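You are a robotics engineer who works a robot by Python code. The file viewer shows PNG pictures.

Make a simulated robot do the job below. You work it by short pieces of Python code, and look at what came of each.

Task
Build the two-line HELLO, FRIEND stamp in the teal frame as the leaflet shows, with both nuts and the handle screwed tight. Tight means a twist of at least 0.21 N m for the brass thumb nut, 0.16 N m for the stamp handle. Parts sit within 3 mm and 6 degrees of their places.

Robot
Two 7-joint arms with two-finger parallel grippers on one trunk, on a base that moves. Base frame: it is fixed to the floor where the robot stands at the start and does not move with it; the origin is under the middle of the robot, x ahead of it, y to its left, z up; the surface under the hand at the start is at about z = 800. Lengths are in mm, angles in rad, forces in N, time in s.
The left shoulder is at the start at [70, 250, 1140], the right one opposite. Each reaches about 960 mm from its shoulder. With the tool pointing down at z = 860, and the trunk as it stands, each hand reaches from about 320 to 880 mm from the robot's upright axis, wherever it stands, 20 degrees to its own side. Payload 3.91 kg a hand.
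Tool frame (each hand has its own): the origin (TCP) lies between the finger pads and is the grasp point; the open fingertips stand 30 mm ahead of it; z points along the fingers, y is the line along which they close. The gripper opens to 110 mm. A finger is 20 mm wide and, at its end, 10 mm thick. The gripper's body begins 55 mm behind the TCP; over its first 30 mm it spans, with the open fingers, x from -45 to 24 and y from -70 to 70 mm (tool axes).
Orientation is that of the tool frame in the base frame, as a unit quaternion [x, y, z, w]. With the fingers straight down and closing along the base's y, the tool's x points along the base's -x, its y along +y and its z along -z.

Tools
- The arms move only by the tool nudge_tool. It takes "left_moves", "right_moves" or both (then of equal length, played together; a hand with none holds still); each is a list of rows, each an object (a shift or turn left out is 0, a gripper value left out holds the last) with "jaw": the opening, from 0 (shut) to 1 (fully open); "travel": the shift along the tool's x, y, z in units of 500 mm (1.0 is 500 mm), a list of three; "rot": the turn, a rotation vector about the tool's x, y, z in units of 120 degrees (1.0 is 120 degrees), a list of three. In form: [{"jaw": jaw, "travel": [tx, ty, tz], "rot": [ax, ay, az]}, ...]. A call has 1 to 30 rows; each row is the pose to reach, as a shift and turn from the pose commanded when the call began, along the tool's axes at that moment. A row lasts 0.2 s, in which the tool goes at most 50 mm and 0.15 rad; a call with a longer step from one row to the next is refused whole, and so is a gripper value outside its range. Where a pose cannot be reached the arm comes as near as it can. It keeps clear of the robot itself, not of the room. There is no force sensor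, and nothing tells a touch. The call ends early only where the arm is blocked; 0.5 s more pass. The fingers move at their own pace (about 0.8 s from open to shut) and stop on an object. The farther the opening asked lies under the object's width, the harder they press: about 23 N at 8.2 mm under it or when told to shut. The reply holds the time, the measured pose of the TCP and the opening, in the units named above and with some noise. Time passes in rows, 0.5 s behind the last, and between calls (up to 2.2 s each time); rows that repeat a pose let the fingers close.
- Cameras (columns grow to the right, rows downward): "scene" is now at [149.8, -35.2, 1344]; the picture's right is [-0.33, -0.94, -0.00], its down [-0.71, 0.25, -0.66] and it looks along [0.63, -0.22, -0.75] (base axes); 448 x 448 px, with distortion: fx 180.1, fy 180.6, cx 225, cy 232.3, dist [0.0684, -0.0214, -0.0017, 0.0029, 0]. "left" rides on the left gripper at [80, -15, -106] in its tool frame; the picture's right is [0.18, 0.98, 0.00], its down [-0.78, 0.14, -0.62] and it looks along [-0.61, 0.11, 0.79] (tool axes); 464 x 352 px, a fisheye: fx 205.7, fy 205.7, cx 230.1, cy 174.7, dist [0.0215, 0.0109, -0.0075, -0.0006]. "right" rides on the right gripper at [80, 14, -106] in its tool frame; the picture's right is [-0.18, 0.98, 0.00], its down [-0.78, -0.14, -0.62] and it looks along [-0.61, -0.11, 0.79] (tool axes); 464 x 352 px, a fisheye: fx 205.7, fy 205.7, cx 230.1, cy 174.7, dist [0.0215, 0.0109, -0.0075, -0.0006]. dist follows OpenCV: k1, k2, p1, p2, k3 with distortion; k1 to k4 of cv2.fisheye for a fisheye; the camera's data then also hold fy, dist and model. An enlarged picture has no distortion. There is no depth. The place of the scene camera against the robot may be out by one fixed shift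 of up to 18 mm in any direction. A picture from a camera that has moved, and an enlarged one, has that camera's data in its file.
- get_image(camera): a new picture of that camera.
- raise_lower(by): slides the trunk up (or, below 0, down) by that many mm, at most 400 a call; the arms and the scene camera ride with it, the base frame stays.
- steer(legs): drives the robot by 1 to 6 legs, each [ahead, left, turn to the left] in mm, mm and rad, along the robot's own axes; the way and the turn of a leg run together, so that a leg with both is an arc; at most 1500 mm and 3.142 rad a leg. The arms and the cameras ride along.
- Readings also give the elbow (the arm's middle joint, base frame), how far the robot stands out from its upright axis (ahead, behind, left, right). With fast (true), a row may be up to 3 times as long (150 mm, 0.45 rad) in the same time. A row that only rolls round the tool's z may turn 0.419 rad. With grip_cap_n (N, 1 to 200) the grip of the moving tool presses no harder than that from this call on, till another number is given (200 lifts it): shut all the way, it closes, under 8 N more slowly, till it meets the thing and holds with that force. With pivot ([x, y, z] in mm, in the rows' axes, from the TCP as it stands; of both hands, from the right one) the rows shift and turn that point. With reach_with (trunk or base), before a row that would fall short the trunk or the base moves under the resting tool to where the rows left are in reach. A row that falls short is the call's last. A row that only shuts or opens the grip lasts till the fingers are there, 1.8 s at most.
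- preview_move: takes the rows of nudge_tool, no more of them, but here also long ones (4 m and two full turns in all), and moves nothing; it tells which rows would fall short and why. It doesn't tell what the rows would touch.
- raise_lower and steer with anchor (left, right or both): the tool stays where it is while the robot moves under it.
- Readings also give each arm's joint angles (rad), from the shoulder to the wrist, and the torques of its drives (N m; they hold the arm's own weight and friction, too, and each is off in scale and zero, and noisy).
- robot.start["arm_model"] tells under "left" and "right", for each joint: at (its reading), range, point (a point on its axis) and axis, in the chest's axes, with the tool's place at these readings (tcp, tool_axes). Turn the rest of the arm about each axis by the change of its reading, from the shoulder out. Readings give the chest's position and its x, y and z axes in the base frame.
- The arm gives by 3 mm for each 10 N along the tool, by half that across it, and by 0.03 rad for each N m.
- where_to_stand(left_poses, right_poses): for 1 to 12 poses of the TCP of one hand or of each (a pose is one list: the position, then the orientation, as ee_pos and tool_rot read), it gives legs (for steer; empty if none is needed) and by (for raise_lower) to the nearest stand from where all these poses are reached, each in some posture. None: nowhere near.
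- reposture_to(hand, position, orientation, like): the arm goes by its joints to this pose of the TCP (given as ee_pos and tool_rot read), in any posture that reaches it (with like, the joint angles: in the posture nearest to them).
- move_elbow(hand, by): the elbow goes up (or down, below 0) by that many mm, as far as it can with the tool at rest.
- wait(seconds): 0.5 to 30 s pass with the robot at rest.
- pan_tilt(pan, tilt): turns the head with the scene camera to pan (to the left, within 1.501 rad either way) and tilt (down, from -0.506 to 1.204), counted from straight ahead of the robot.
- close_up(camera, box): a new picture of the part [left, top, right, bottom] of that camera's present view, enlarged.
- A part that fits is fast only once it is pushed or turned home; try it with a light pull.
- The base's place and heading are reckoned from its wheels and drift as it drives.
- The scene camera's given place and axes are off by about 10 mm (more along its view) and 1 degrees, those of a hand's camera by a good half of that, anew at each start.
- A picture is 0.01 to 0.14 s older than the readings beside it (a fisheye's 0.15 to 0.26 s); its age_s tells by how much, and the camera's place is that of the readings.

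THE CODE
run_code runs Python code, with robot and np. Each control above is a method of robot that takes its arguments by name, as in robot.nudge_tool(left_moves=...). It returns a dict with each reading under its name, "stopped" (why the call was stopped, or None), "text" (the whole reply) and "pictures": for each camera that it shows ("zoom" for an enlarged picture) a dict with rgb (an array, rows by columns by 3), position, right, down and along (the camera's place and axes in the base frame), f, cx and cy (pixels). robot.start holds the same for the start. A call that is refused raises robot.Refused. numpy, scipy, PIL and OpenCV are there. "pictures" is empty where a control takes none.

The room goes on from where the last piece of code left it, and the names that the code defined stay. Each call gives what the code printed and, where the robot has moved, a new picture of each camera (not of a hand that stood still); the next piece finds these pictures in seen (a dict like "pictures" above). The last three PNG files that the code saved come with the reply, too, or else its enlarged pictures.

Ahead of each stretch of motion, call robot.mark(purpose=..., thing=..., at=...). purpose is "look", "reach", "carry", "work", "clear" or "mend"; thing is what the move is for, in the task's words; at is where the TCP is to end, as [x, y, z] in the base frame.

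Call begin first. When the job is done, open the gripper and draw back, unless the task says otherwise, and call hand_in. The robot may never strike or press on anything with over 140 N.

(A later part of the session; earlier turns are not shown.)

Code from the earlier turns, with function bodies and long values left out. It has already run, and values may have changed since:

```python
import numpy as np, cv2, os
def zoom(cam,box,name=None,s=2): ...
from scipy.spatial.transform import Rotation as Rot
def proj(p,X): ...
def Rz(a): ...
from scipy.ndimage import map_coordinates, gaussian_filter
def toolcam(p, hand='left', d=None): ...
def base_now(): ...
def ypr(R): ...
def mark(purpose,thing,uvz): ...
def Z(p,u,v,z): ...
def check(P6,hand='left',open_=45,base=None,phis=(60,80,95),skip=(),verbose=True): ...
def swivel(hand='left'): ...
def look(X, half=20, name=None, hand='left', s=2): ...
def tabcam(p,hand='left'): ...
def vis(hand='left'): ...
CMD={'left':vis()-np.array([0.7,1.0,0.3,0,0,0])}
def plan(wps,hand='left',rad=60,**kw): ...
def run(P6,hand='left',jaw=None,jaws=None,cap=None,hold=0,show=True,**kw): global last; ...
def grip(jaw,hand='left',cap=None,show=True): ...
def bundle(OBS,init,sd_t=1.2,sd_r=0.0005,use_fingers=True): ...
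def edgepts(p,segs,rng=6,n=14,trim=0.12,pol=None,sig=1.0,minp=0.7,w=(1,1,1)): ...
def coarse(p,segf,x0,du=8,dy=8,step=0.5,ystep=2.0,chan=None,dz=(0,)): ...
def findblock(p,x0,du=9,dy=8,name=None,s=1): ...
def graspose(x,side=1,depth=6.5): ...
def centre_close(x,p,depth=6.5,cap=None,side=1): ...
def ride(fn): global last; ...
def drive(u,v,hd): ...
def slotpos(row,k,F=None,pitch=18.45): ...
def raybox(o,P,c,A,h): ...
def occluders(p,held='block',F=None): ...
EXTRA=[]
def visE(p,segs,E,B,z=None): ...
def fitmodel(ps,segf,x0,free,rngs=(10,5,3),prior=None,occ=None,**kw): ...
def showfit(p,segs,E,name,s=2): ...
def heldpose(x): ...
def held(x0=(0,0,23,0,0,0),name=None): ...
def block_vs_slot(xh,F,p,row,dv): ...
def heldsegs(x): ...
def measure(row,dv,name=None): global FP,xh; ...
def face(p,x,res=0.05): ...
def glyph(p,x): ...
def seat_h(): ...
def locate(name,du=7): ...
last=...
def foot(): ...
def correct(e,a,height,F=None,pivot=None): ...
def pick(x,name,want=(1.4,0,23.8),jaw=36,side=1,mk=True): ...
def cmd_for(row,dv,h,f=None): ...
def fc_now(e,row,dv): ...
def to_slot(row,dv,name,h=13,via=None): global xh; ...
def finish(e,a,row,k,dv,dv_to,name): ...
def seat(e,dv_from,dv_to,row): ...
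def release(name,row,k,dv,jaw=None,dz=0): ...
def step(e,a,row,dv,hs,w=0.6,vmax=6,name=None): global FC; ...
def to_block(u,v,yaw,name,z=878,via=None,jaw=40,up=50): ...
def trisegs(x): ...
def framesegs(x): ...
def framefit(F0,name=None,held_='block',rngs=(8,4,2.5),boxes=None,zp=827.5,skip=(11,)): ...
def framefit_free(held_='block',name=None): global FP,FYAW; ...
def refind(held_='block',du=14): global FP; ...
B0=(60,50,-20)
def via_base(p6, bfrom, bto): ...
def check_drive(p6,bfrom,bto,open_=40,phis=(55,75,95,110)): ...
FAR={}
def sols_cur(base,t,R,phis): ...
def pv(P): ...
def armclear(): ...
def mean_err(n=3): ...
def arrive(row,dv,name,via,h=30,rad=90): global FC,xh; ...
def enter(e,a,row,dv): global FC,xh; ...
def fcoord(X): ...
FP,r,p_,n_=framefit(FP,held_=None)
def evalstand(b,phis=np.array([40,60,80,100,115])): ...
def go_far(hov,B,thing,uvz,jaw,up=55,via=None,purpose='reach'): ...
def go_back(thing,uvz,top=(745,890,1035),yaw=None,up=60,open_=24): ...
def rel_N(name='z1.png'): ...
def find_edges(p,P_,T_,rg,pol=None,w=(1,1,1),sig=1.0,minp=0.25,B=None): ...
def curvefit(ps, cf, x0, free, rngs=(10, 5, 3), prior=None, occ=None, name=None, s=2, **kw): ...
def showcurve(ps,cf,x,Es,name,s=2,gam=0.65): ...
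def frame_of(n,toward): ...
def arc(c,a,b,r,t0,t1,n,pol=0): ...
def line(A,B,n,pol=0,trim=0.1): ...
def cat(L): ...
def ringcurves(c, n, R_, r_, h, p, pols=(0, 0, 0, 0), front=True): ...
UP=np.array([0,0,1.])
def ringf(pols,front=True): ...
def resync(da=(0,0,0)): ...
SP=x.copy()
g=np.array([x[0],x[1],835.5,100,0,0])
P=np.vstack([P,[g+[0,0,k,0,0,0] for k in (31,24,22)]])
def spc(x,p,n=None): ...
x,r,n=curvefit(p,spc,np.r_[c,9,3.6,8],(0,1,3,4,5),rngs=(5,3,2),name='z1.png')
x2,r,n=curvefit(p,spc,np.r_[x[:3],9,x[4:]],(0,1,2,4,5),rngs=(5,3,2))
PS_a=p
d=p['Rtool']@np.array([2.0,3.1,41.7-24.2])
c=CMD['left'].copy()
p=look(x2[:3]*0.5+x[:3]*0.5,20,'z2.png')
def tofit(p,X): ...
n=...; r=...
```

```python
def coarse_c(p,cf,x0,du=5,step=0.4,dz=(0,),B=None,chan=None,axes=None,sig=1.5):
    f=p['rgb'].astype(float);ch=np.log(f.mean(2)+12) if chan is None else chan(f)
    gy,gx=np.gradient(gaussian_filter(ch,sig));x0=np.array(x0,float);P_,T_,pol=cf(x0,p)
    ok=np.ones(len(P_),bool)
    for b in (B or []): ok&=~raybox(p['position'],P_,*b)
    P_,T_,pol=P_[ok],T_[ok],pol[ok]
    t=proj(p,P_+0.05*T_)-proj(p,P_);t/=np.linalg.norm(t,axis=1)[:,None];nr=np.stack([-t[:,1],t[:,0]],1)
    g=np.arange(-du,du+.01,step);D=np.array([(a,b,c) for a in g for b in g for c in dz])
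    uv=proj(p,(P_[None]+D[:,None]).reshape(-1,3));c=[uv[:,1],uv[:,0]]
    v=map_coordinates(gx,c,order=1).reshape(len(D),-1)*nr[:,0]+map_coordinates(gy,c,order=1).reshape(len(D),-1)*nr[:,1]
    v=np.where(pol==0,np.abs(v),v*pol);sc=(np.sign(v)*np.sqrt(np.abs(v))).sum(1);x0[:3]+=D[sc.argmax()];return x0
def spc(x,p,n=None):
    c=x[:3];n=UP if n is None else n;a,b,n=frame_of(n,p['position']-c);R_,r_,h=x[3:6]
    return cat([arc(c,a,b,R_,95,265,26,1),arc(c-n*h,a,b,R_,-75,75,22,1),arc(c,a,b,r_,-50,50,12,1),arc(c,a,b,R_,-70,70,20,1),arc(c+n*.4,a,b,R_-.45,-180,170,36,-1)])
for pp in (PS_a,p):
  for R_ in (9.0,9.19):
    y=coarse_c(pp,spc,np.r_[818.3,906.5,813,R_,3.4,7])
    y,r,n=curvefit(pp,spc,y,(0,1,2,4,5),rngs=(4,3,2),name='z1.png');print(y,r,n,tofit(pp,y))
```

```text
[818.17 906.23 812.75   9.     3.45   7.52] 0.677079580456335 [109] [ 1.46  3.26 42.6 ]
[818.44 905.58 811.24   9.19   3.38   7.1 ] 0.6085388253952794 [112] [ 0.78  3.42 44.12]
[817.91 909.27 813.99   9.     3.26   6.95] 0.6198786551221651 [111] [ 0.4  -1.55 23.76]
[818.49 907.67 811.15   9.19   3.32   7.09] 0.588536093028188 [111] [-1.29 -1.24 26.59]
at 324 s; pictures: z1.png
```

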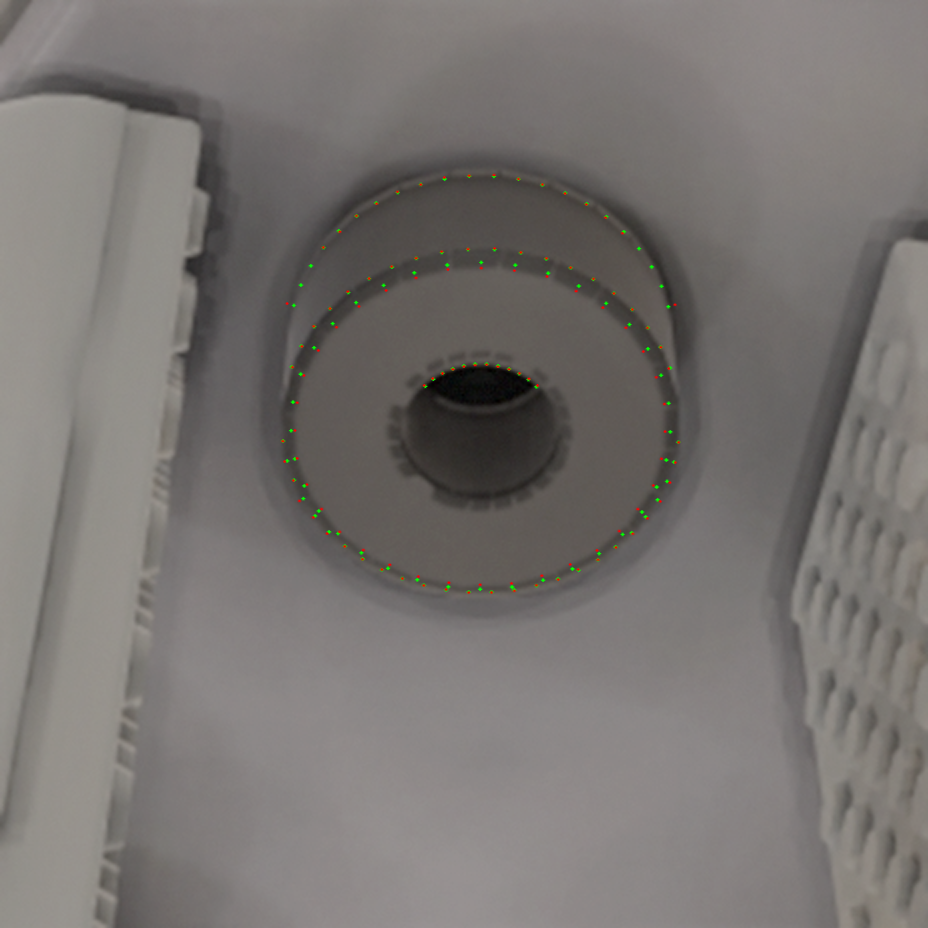

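```python
c=CMD['left'].copy();c[:3]+=p['Rtool']@np.array([-0.6,-1.0,0.6])
run([c,c],jaws=[None,0]);print(last['left_opening'])
p=look(y[:3],20,'z2.png')
```

```text
t=325 at [818.94 908.34 838.72  99.99  -0.15   0.29] open 16.1 | vis-cmd [ 1.33 -0.28 -0.66 -0.01  0.15  0.29] read-cmd [ 0.03  0.13 -0.08] 
    q [ 0.37  1.37 -1.52  0.83  2.42 -0.67 -2.01] tau [ 6.07 22.71  3.67 -4.87 -0.21  0.04  0.39] chest 1402.1
16.1
at 325 s; pictures: scene, left, z2.png
```

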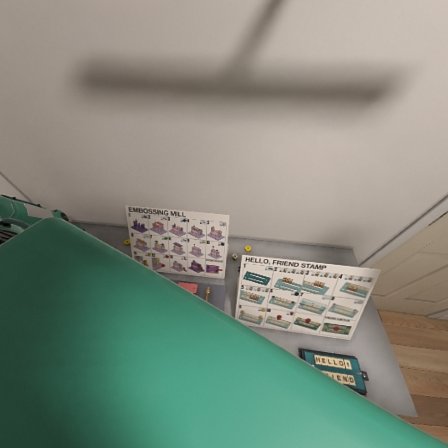

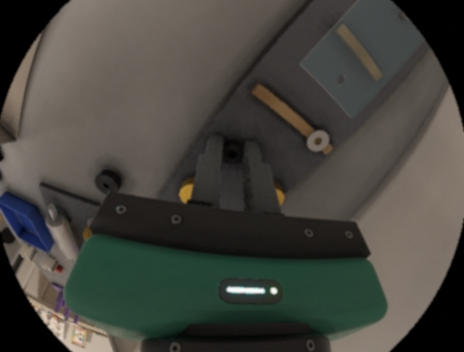

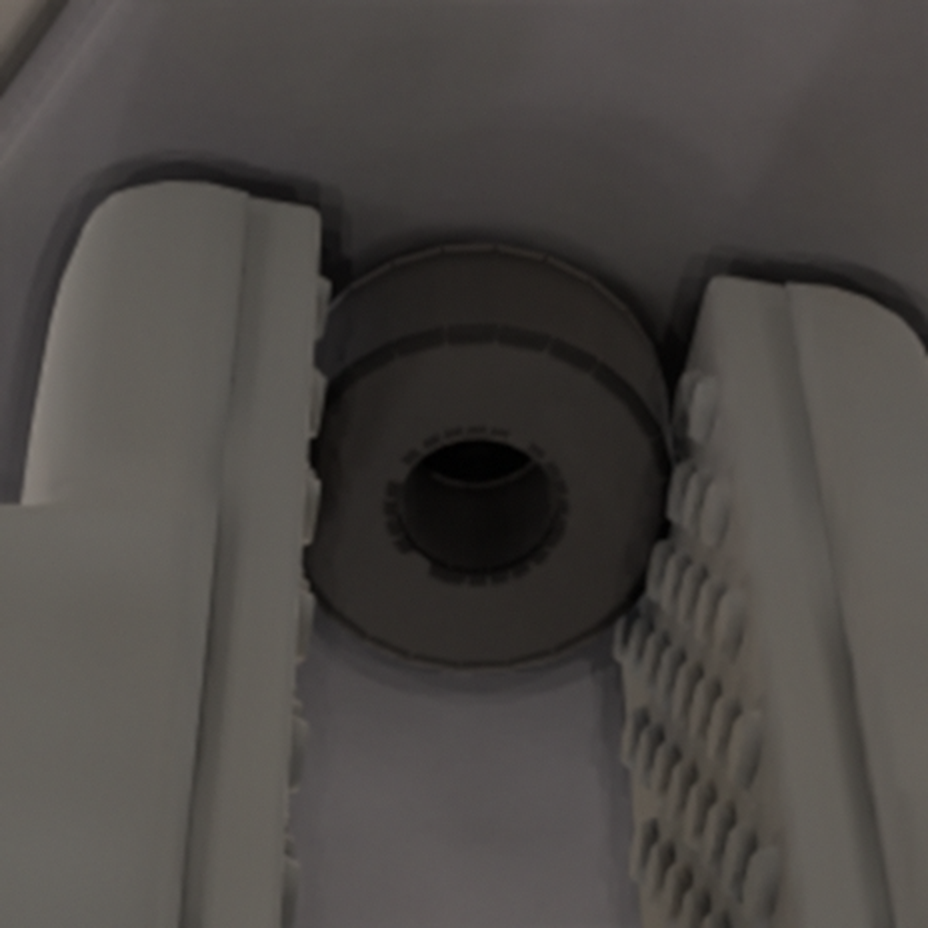

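```python
def fr(du,dv,dz,F=None):
    F=FP if F is None else F;return F[:3]+Rz(np.radians(F[3]))@np.array([du,dv,dz],float)
def go_back(thing,uvz,top=(745,890,1035),yaw=None,up=60,open_=24,minopen=None):
    c=CMD['left'];yaw=c[3] if yaw is None else yaw;mark('carry',thing,uvz)
    P=plan([[c[0],c[1],c[2]+up,c[3],c[4],c[5]],[*top,yaw]],rad=40);check(P,open_=open_,phis=(40,60,80));check_drive(P[-1],base_now(),B0,open_=open_)
    run(P);print(armclear(),swivel())
    if minopen: assert last['left_opening']>minopen
    drive(*B0)
go_back('spacer',fr(0,71,32),top=(805,890,1015),minopen=14)
pt=toolcam(zoom('left',[208,125,258,175],'z2.png'))
```

```text
arm clear {40: (121, 'pink'), 60: (109, 'pink'), 80: (99, 'pink')} hand clear (121, 'pink') 
  qmin [-1.05  1.27 -0.25  0.91  1.75 -0.99 -1.79] qmax [ 4.87  1.33  1.09  1.36  1.77 -0.87 -1.59]
  drive clear (72, 'pink')
t=327 at [ 808.2   889.06 1014.78   99.86    0.08    0.13] open 16.1 | vis-cmd [ 3.2  -0.94 -0.22 -0.14  0.08  0.13] read-cmd [ 3.61 -0.29 -0.3 ] 
    q [ 0.48  1.8  -1.44  1.34  2.16 -0.76 -1.74] tau [ 3.81 21.37  6.62 -4.42  0.    0.07  0.36] chest 1400.0
((np.float64(163.60716058279013), 'wall'), (np.float64(124.66569842869058), 'pink')) 36.0
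base [  61.94   44.76  -20.15 1400.7 ] hand [ 553.63  742.73 1013.59  100.87   -0.07    0.04] None
at 329 s; pictures: scene, right, left, z2.png
```

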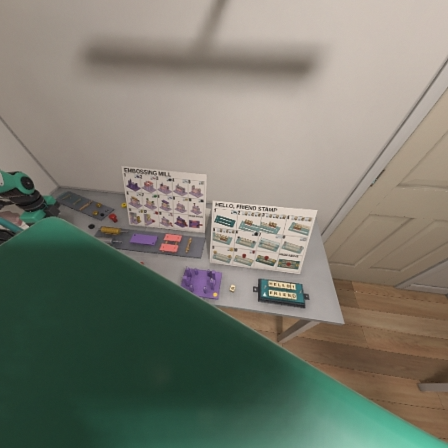

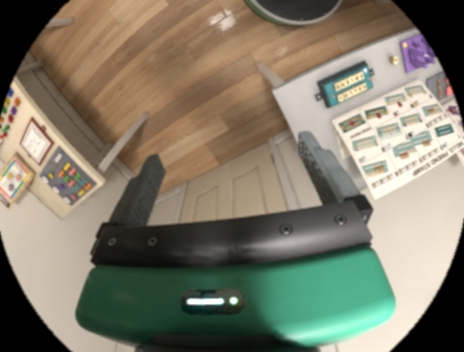

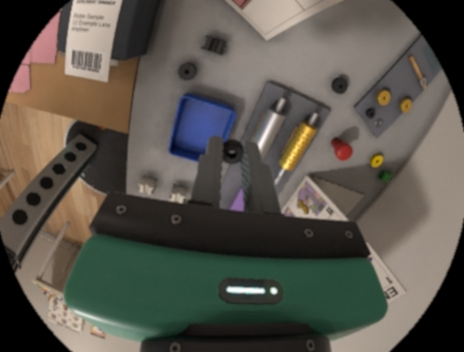

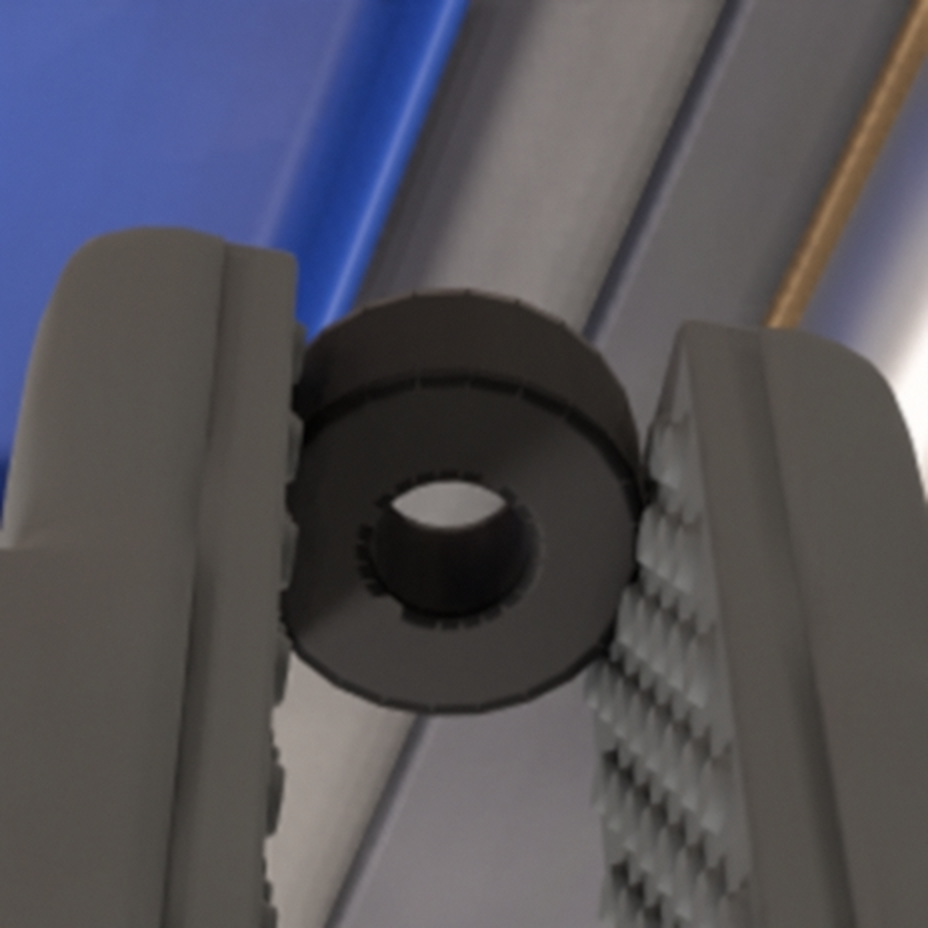

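```python
def axis_t(x): return Rot.from_euler('yx',x[6:8],degrees=True).as_matrix()@np.array([0,0,-1.])
def sp_held(x,p):
    c=x[:3];a,b,n=frame_of(axis_t(x),p['position']-c);R_,r_,h=x[3:6]
    return cat([arc(c,a,b,R_,135,225,30,1),arc(c-n*h,a,b,R_,-50,55,30,1),arc(c,a,b,r_,-35,35,12,-1),arc(c-n*h,a,b,r_,145,215,12,-1),arc(c,a,b,R_,-55,60,20,1),arc(c+n*.45,a,b,R_-.45,-55,60,20,-1),line(c+b*R_-n*h,c+b*R_,6,1,.2)])
for R_ in (9.0,9.1,9.2):
    x0=coarse_c(pt,sp_held,[-.5,0,24.5,R_,3.4,7,0,0],du=3,step=.25)
    x,r,n=curvefit(pt,sp_held,x0,(0,1,2,4,5,6),rngs=(4,3,2),name='z1.png');print(x,r,n)
PH2=tabcam(zoom('left',[325,130,360,165],'z3.png',2))
```

```text
[-0.77  0.11 24.51  9.    3.55  8.24 -1.48  0.  ] 0.3023647465890401 [126]
[-1.45  0.24 25.64  9.1   3.59  8.23 -1.15  0.  ] 0.29552364363325484 [125]
[-2.44  0.44 27.28  9.2   3.63  8.36 -1.23  0.  ] 0.30259277143308405 [125]
at 329 s; pictures: z1.png, z3.png
```

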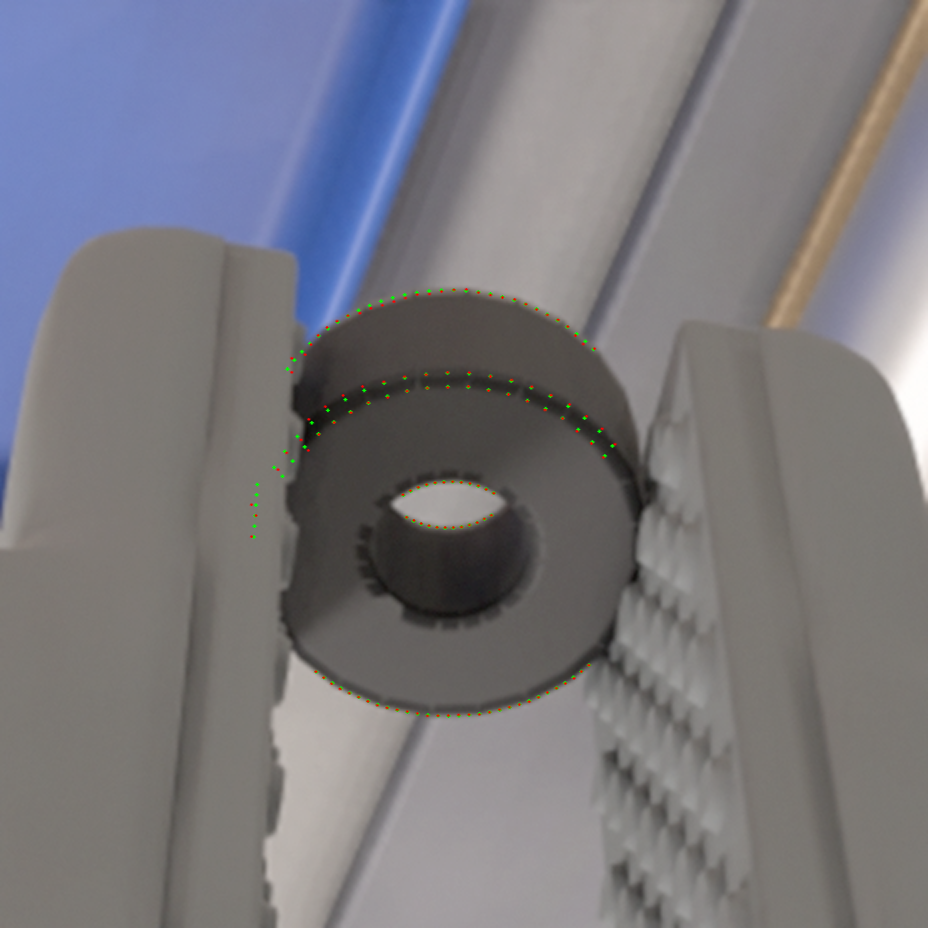

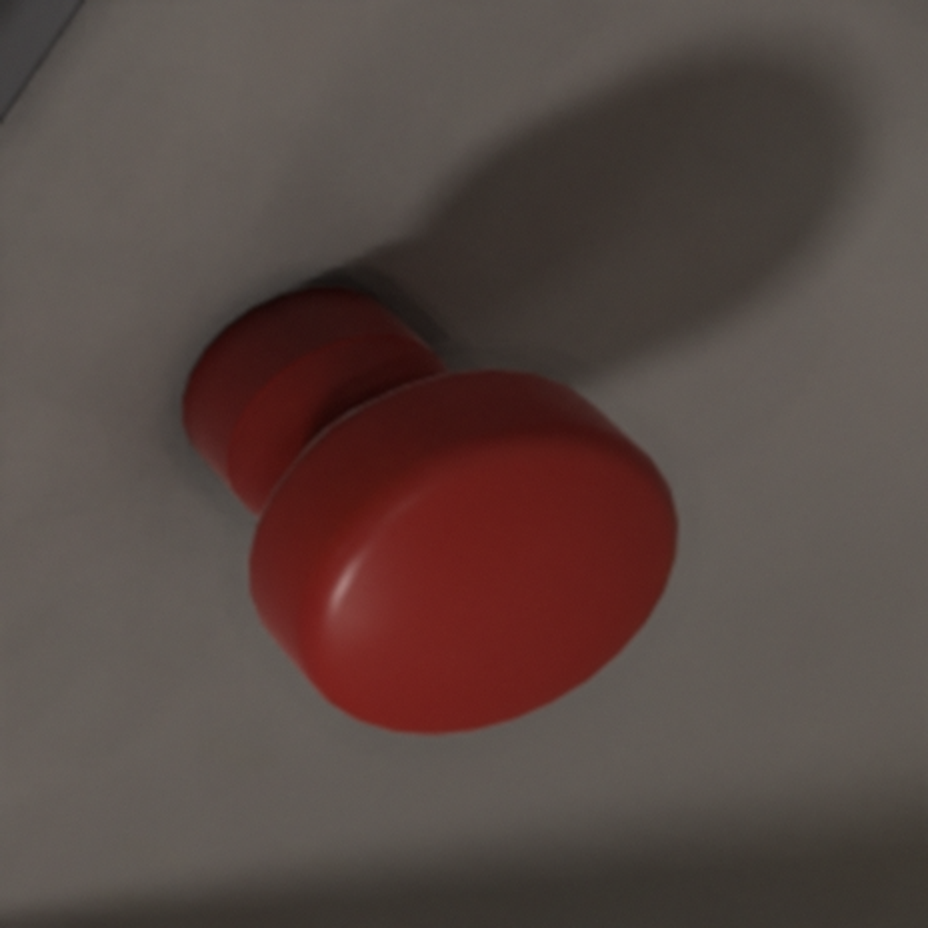

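```python
def sp_held(x,p):
    c=x[:3];a,b,n=frame_of(axis_t(x),p['position']-c);R_,r_,h=x[3:6]
    return cat([arc(c,a,b,R_,135,225,30,1),arc(c-n*h,a,b,R_,-75,40,40,1),arc(c,a,b,r_,-35,35,12,-1),arc(c-n*h,a,b,r_,145,215,12,-1),arc(c,a,b,R_,-70,40,24,1),line(c-b*R_,c-b*R_-n*h,6,1,.2)])
for free in [(0,1,2,4,5),(0,1,2,4,5,6)]:
  for R_ in (9.0,9.1):
    x0=coarse_c(pt,sp_held,[-.5,0,24.5,R_,3.5,8,0,0],du=3,step=.25)
    x,r,n=curvefit(pt,sp_held,x0,free,rngs=(4,3,2),name='z1.png');print(x,r,n)
```

```text
[ 0.47 -0.2  22.48  9.    3.49  7.6   0.    0.  ] 0.3160912920658273 [124]
[-0.43 -0.02 23.96  9.1   3.53  7.68  0.    0.  ] 0.31627139294767537 [124]
[-0.09 -0.04 23.43  9.    3.5   7.89 -0.91  0.  ] 0.26445073962355103 [124]
[-0.99  0.14 24.92  9.1   3.54  7.98 -0.91  0.  ] 0.2646713607571043 [124]
at 329 s; pictures: z1.png
```

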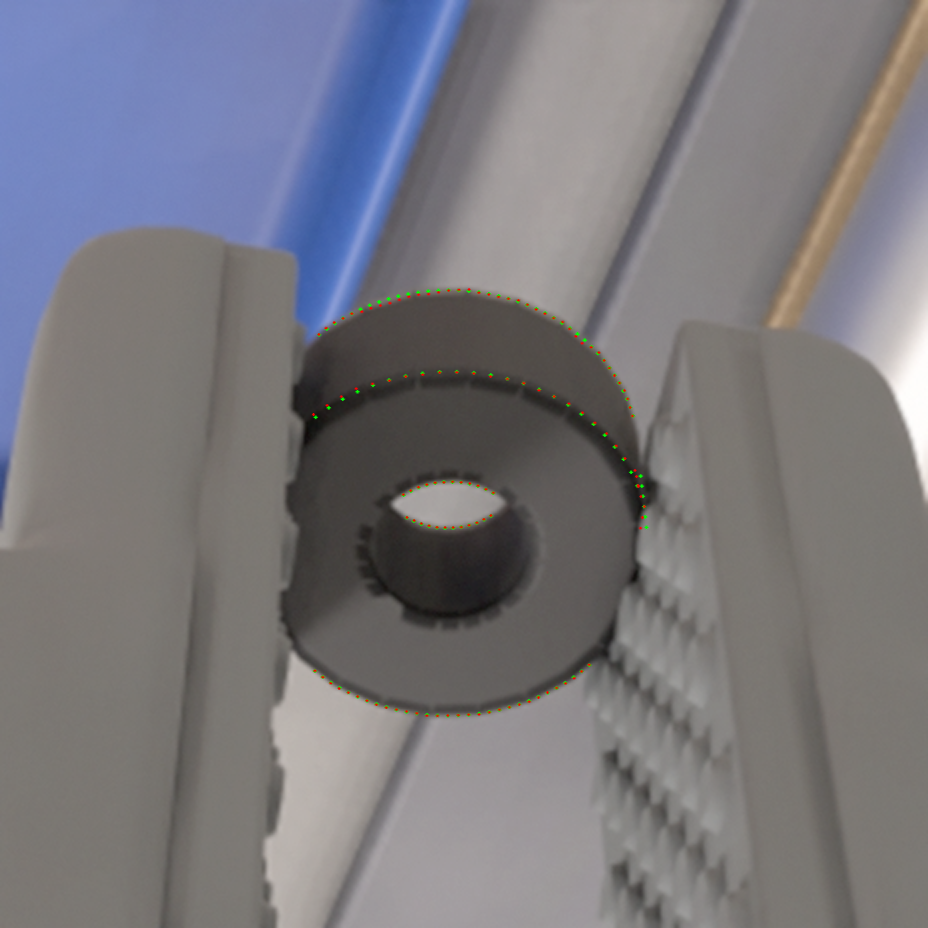

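```python
xs=np.array([0.1,-0.1,23.1,9,3.5,7.8,0,0]);FT=np.array([0.1,-0.1,31.2])
def to_stud(s,thing,h,via=None,yaw=91.1,open_=18,FT_=None):
    t=fr(0,s*71,h)+[0,0,(FT if FT_ is None else FT_)[2]];g=np.r_[t,yaw,0,0];mark('carry',thing,fr(0,s*71,40))
    c=CMD['left'];via=via or [[505,300,1022,c[3]*.5+yaw*.5],[500,30,1005,yaw]]
    P=plan(via+[g+[0,0,40,0,0,0],g+[0,0,18,0,0,0]],rad=[90]*len(via)+[22]);P=np.vstack([P,[g+[0,0,k,0,0,0] for k in (9,3,0)]]);check(P,open_=open_)
    run(P,hold=2)
HB=[([-10,-10,21],[10,10,33])]
to_stud(1,'spacer',53)
refind();p_=framefit_free(HB,'z3.png');p=look(fr(0,71,15),24,'z1.png')
```

```text
arm clear {60: (187, 'hello'), 80: (185, 'hello'), 95: (177, 'hello')} hand clear (72, 'purple') 
  qmin [-1.2   0.29 -2.02  1.41  1.06 -1.24 -1.54] qmax [ 5.05  1.44  0.91  2.3   1.47 -1.09  0.36]
t=336 at [507.91 -96.09 914.16  90.75   0.04   0.  ] open 16.1 | vis-cmd [ 1.93 -1.82  2.81 -0.35  0.04  0.  ] read-cmd [ 2.45 -0.64  4.54] 
    q [ 0.66  0.33 -1.23  1.69  0.73 -1.62 -0.03] tau [19.16 -2.7   7.56  5.78  0.09  0.17  0.31] chest 1401.5
   coarse frame [ 508.27 -164.76  827.5     1.07]
   frame [ 508.   -164.91  827.14    0.94] res 0.13 [147, 4]
at 336 s; pictures: scene, left, z3.png, z1.png
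```

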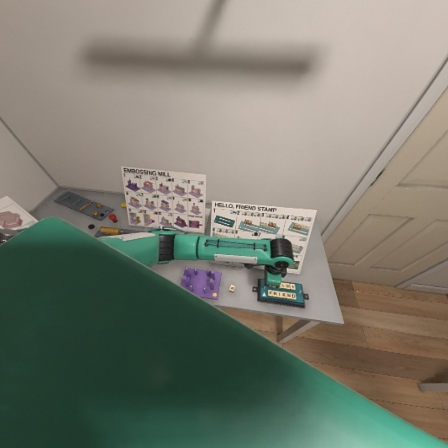

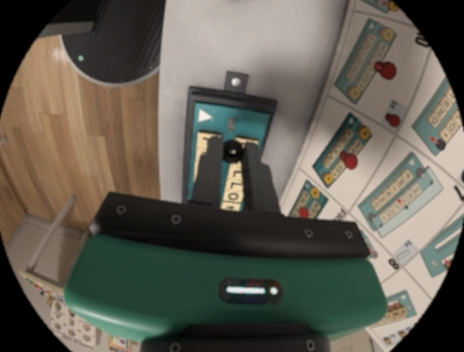

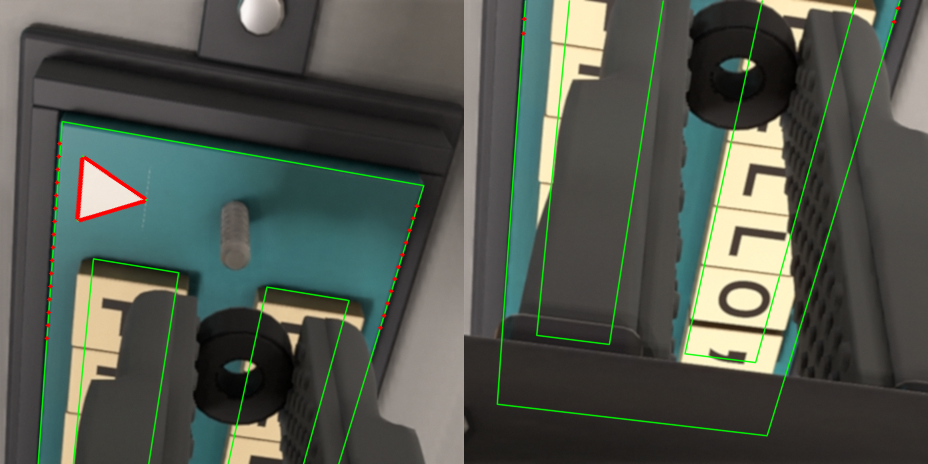

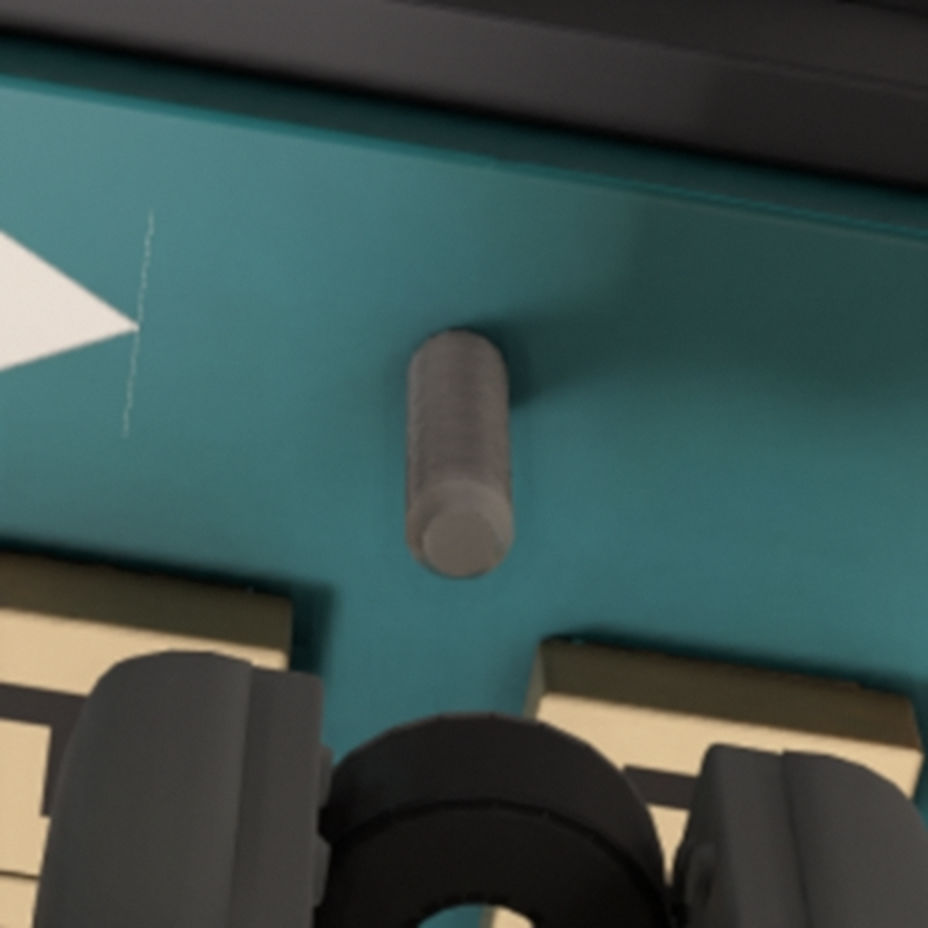

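```python
def studc(x,p,top=True,zv=None):
    c=x[:3];R_,h,rt=x[3:6];a,b,n=frame_of(UP,p['position']-c)
    L=[arc(c,a,b,R_,-70,70,16,-1),line(c+b*R_,c+b*R_+n*(h-2),14,-1),line(c-b*R_+n*(h-2),c-b*R_,14,-1)]
    if top: L+=[arc(c+n*h,a,b,rt,150,210,8,-1),arc(c+n*(h-1.2),a,b,R_,100,130,4,-1),arc(c+n*(h-1.2),a,b,R_,230,260,4,-1)]
    return cat(L)
WS=(1,-0.6,-0.4)
chS=lambda f:np.log((f[...,0]+10)/(f[...,1]+10))
x0=np.r_[fr(0,71,0),3,26,2.2]
best=None
x0=coarse_c(p,lambda x,p:studc(x,p,False),x0,du=4,step=.25,chan=chS)
cc=Z(p,461,545,x0[2]+24);print(x0,cc)
for h in np.arange(20,36,2.): print(h,(proj(p,x0[:3]+[0,0,h])[0]+.5)*2-.5)
```

```text
[506.83 -94.17 827.14   3.    26.     2.2 ] [506.87 -93.73 851.14]
20.0 [458.53 520.99]
22.0 [458.66 536.48]
24.0 [458.8  552.23]
26.0 [458.94 568.25]
28.0 [459.08 584.55]
30.0 [459.23 601.14]
32.0 [459.37 618.02]
34.0 [459.52 635.19]
at 336 s; pictures: none, as the robot has not moved
```

```python
x0[4]=23.2
x,r,n=curvefit(p,studc,x0,(0,1,3,4),rngs=(4,3,2),w=WS,name='z1.png');print(x,r,n,'in frame',fcoord(x[:3]))
ft=p['ttool']+p['Rtool']@FT;print('foot - stud top',ft-(x[:3]+[0,0,x[4]]))
```

```text
[506.82 -94.16 827.14   2.95  22.53   2.2 ] 0.1889653470962374 [60] in frame [-0.02 70.76  0.  ]
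foot - stud top [ 0.99 -1.85 33.29]
at 336 s; pictures: z1.png
```

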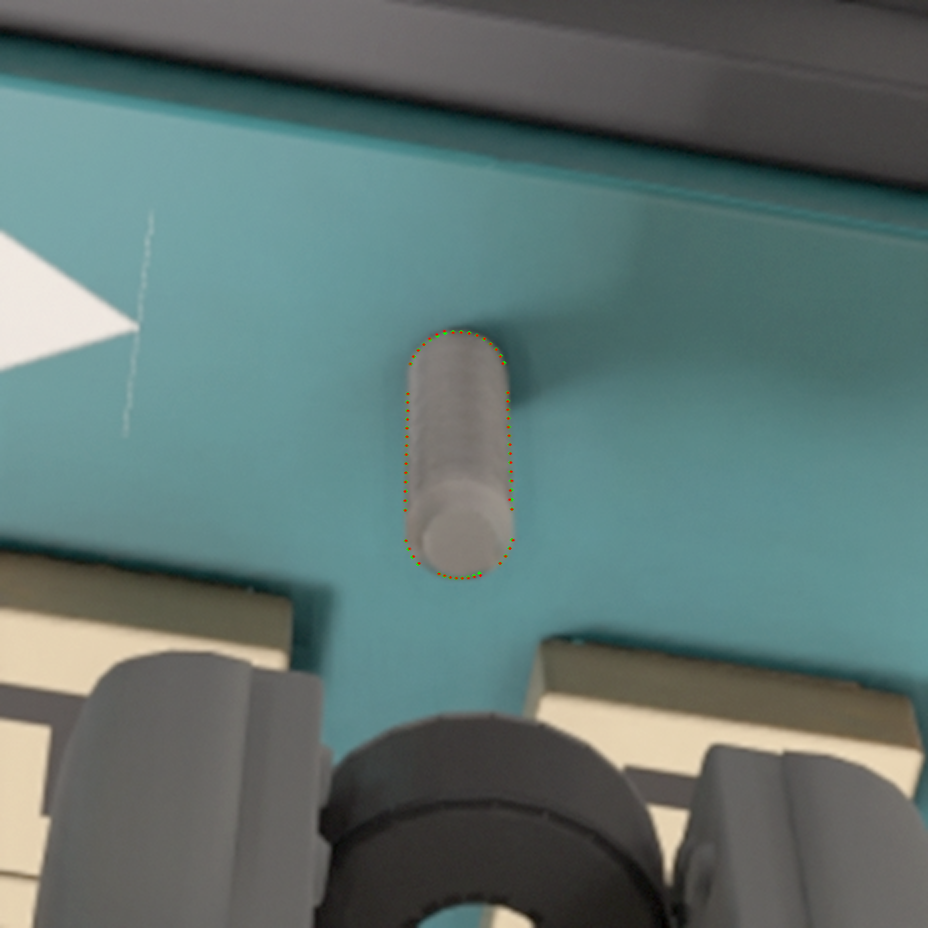

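```python
SH=22.5;SV=70.8
def stud_err(s,HB,name='z1.png',zb=0,fit=True,tri=True):
    global FP
    if tri: refind()
    FP,r,p_,n_=framefit(FP,None,HB)
    p=look(fr(0,s*SV,14),20);x0=np.r_[fr(0,s*SV,zb),2.97,SH-zb,2.2]
    ft=p['ttool']+p['Rtool']@FT;sh=p['ttool']-p_['ttool'];x0[:3]+=sh
    e0=Rz(-np.radians(FP[3]))@(ft-x0[:3])+[0,0,zb];e=e0.copy()
    if fit:
        x,r2,n=curvefit(p,lambda x,p:studc(x,p,False),x0,(0,1),rngs=(8,4,2.5),w=WS,name=name,s=1,occ=lambda p,x:occluders(p,HB),prior=lambda x:(x[:2]-x0[:2])*1.0)
        e=Rz(-np.radians(FP[3]))@(ft-x[:3])+[0,0,zb]
        print('   frame',FP,'res %.2f'%r,n_,'| by frame',e0,'by stud',e,'res %.2f'%r2,n,'tilt',ypr(p['Rtool']))
    else: print('   frame',FP,'res %.2f'%r,n_,'| by frame',e0,'tilt',ypr(p['Rtool']))
    return e
def goto_h(e,hs,gain=1.0,vmax=8,hold=2,show=False):
    c=CMD['left'].copy();d=Rz(np.radians(FP[3]))@np.array([e[0],e[1],0])*gain
    run(plan([c-np.r_[d[0],d[1],e[2]-h,0,0,0] for h in hs],vmax=vmax,rad=1.5),hold=hold,show=show)
HB=[([-9.5,-9.5,22],[9.5,9.5,32])]
e=np.array([0.99,-1.85,33.29+SH]);goto_h(e,[SH+14,SH+3],gain=0.9,vmax=12)
e=stud_err(1,HB)
```

```text
coarse frame [ 506.5  -165.41  827.5     0.94]
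   frame [ 506.63 -165.51  827.39    0.94] res 0.12 [132, 11] | by frame [-0.25  1.61 25.15] by stud [-0.2   1.59 25.15] res 0.12 [18] tilt [90.84  0.05  0.12]
at 337 s; pictures: scene, left, z1.png
```

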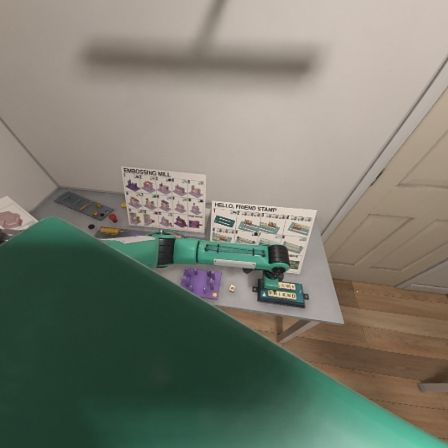

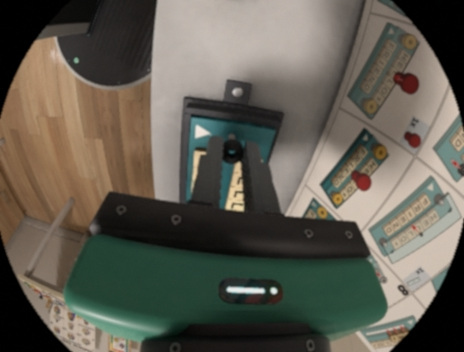

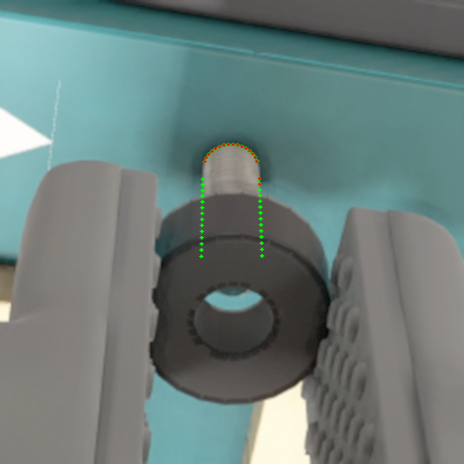

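```python
goto_h(e,[SH+1.5,SH-4],gain=0.85,vmax=3.5)
e=stud_err(1,HB)
```

```text
coarse frame [ 507.13 -165.51  827.5     0.94]
   frame [ 507.01 -165.86  826.56    0.98] res 0.14 [138, 37] | by frame [ 0.51  0.83 18.15] by stud [ 0.59  0.83 18.15] res 0.08 [12] tilt [90.8   0.08  0.03]
at 338 s; pictures: scene, left, z1.png
```

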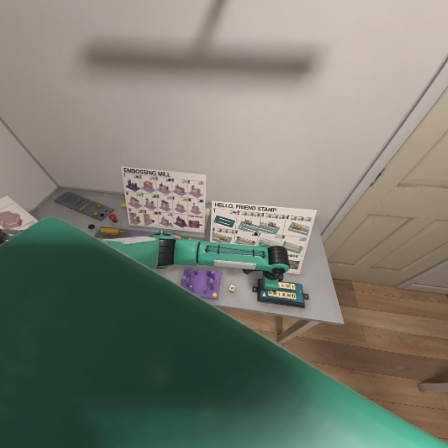

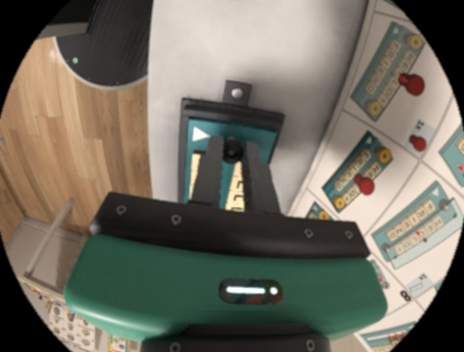

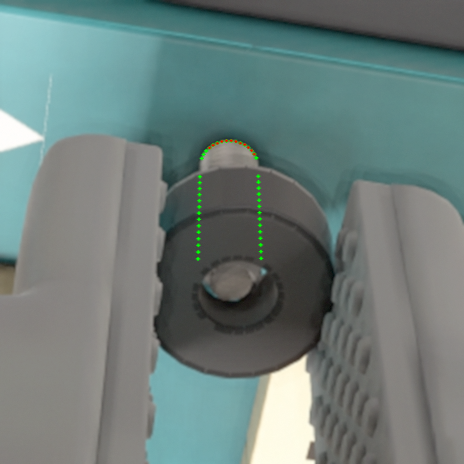

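```python
goto_h(e,[8,0.4],gain=0.6,vmax=8)
e=stud_err(1,HB,fit=False)
assert e[2]<2.2
mark('clear','spacer',CMD['left'][:3]+[0,0,45]);grip(27,show=False)
p=look(fr(0,SV,10),22,'z1.png')
```

```text
coarse frame [ 507.51 -165.86  827.5     0.94]
   frame [ 507.38 -166.29  826.31    0.97] res 0.13 [111, 103] | by frame [ 0.79  0.29 -0.01] tilt [90.81  0.    0.01]
at 341 s; pictures: scene, left, z1.png
```

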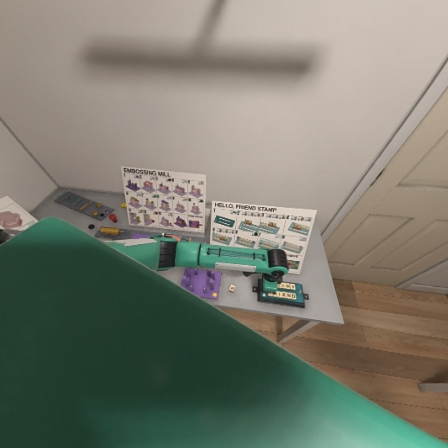

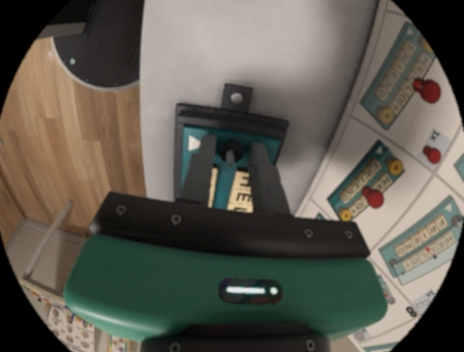

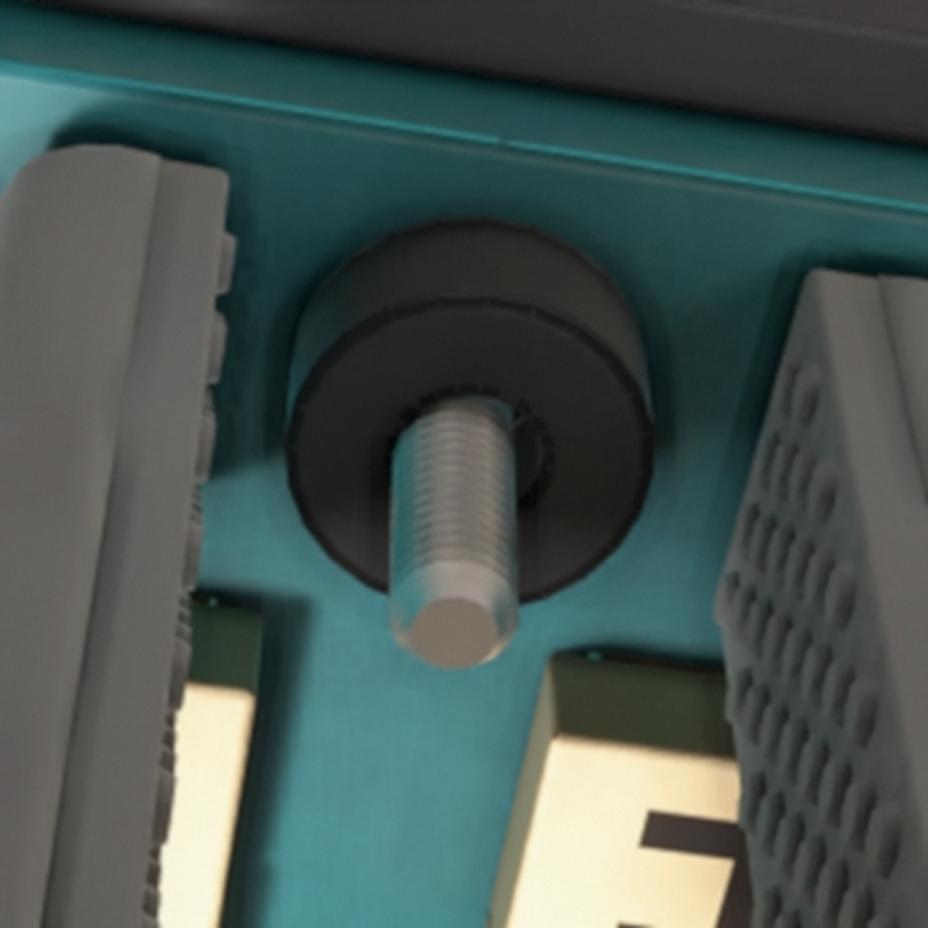

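```python
EXTRA.append(([0,SV,4],[9.5,9.5,4.6]));FCs=CMD['left'][:3]-[0,0,31.2]
B4=(268,168,-21)
go_far([795,812,1010,122,0,0],B4,'spacer',(797,816,835),26,via=[[510,40,1005,98],[520,300,1025,108]])
resync()
p=look(FAR['sp2'],50,'z1.png');print(fcoord(FP[:3]))
```

```text
arm clear {60: (170, 'hello'), 80: (170, 'hello'), 95: (167, 'purple')} hand clear (68, 'purple') 
  qmin [-1.18  0.26 -2.05  1.43  1.08 -1.24 -1.08] qmax [ 5.08  1.45  0.84  2.27  1.46 -1.04  0.42]
  drive clear (121, 'pink')
t=346 at [ 584.45  694.54 1009.66  122.66    0.11   -0.03] open 26.1 | vis-cmd [ 4.87 -1.98 -0.34 -0.19  0.11 -0.03] read-cmd [ 3.12 -1.25  1.1 ] 
    q [ 0.34  1.79 -1.25  1.43  2.05 -0.75 -1.18] tau [ 4.9  22.71  7.24 -3.13 -0.26  0.11  0.45] chest 1399.2
base [ 261.88  166.89  -20.96 1399.3 ] hand [ 792.6   811.7  1009.47  122.1    -0.01    0.06] None
((np.float64(176.60754171847566), 'wall'), (np.float64(129.75514074732), 'pink')) 39.0
CMD [ 797.43  809.65 1009.13  122.1    -0.01    0.06] vis [ 797.43  809.65 1009.13  121.91    0.1     0.02]
[0. 0. 0.]
at 349 s; pictures: scene, right, left, z1.png
```

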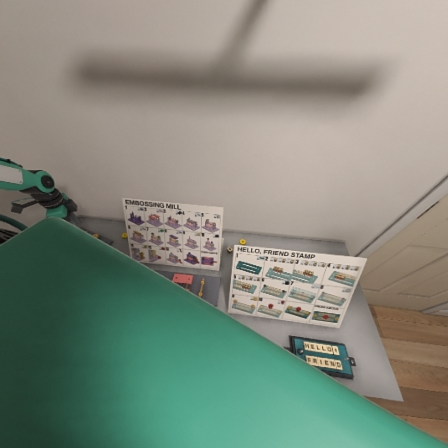

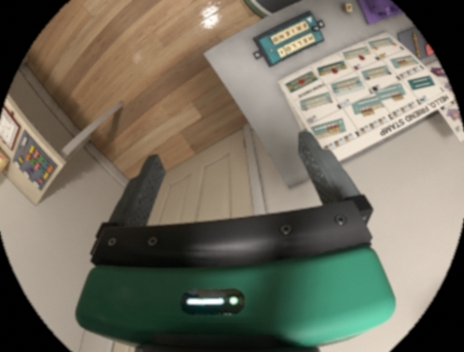

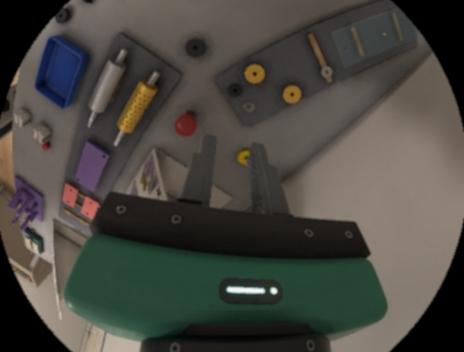

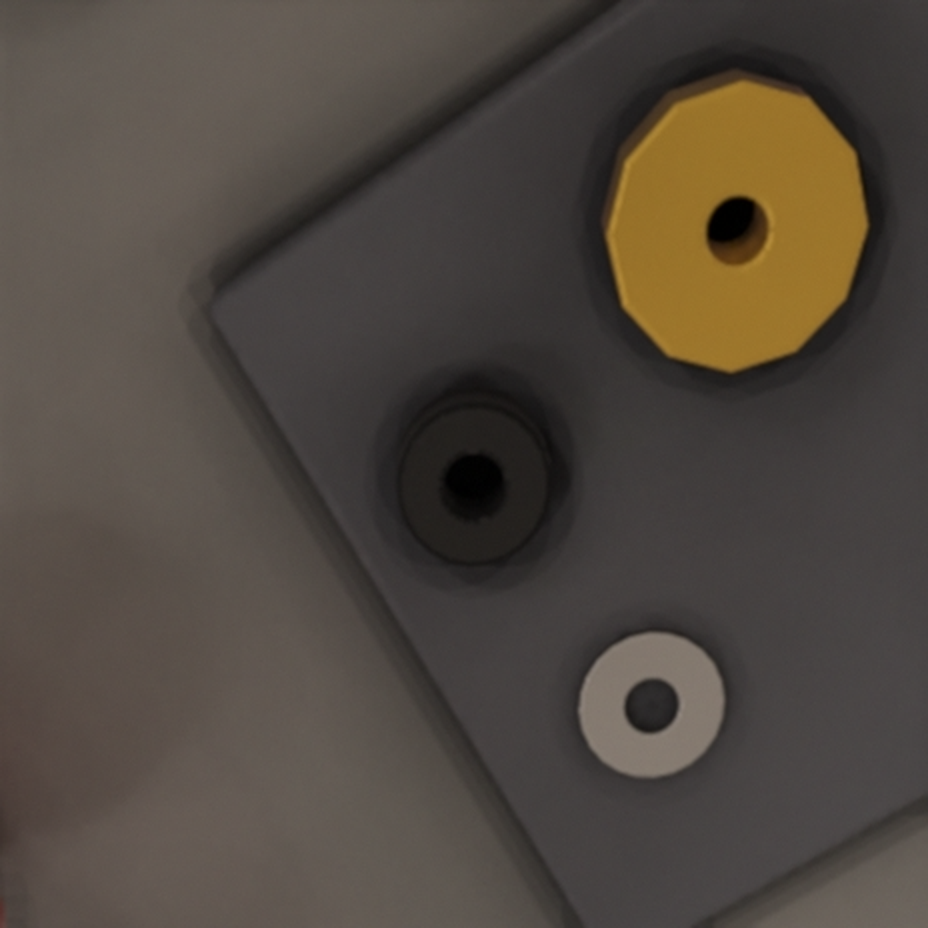

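```python
c=Z(p,473,486,812.5);x,r,n=curvefit(p,ringf((1,1,0,0)),np.r_[c,9,3.6,0],(0,1,3,4),rngs=(5,3,2));print(x,r,n)
SP=x.copy()
xw,r,n=curvefit(p,ringf((-1,1,-1,0)),np.r_[Z(p,652,705,805.5),9,3.3,0],(0,1,3,4),rngs=(5,3,2));print('w2',xw,r)
print('n2',Z(p,738,230,814))
PH3=tabcam(zoom('left',[168,105,204,141],'z3.png',2))
g=np.array([x[0],x[1],836.5,122,0,0]);mark('reach','spacer',g[:3])
P=plan([g+[0,0,60,0,0,0],g+[0,0,42,0,0,0]],rad=20);P=np.vstack([P,[g+[0,0,k,0,0,0] for k in (31,24,22)]]);check(P,open_=26,phis=(30,40,60))
run(P,hold=2)
p=look(SP[:3],20,'z2.png')
y=coarse_c(p,spc,np.r_[SP[:2],813,9.0,3.4,7.3],du=6)
y,r,n=curvefit(p,spc,y,(0,1,2,4,5),rngs=(4,3,2),name='z1.png');print(y,r,n,tofit(p,y))
```

```text
[797.83 817.29 812.5    8.82   3.76   0.  ] 0.49229060352915915 [62]
w2 [833.42 812.24 805.5    9.1    3.42   0.  ] 0.04749379983664766
n2 [800.69 856.88 814.  ]
  arm clear {30: (139, 'mill'), 40: (139, 'mill'), 60: (139, 'mill')} hand clear (108, 'pink') 
  qmin [ 0.08  1.4  -1.19  1.07  2.03 -0.74 -1.29] qmax [ 3.93  1.55  1.92  1.38  2.05 -0.67 -1.18]
t=351 at [798.19 816.69 859.45 121.93   0.17  -0.06] open 26.1 | vis-cmd [ 0.35 -0.59  0.95 -0.07  0.17 -0.06] read-cmd [-0.85 -0.42  1.3 ] 
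    q [ 0.28  1.46 -1.3   1.1   2.09 -0.64 -1.3 ] tau [ 5.9  22.55  5.7  -3.66 -0.08  0.15  0.39] chest 1399.3
[799.5  819.1  816.3    9.     3.33   6.98] 0.555635880800649 [115] [ 1.47  2.35 43.15]
at 351 s; pictures: scene, left, z3.png, z2.png, z1.png
```

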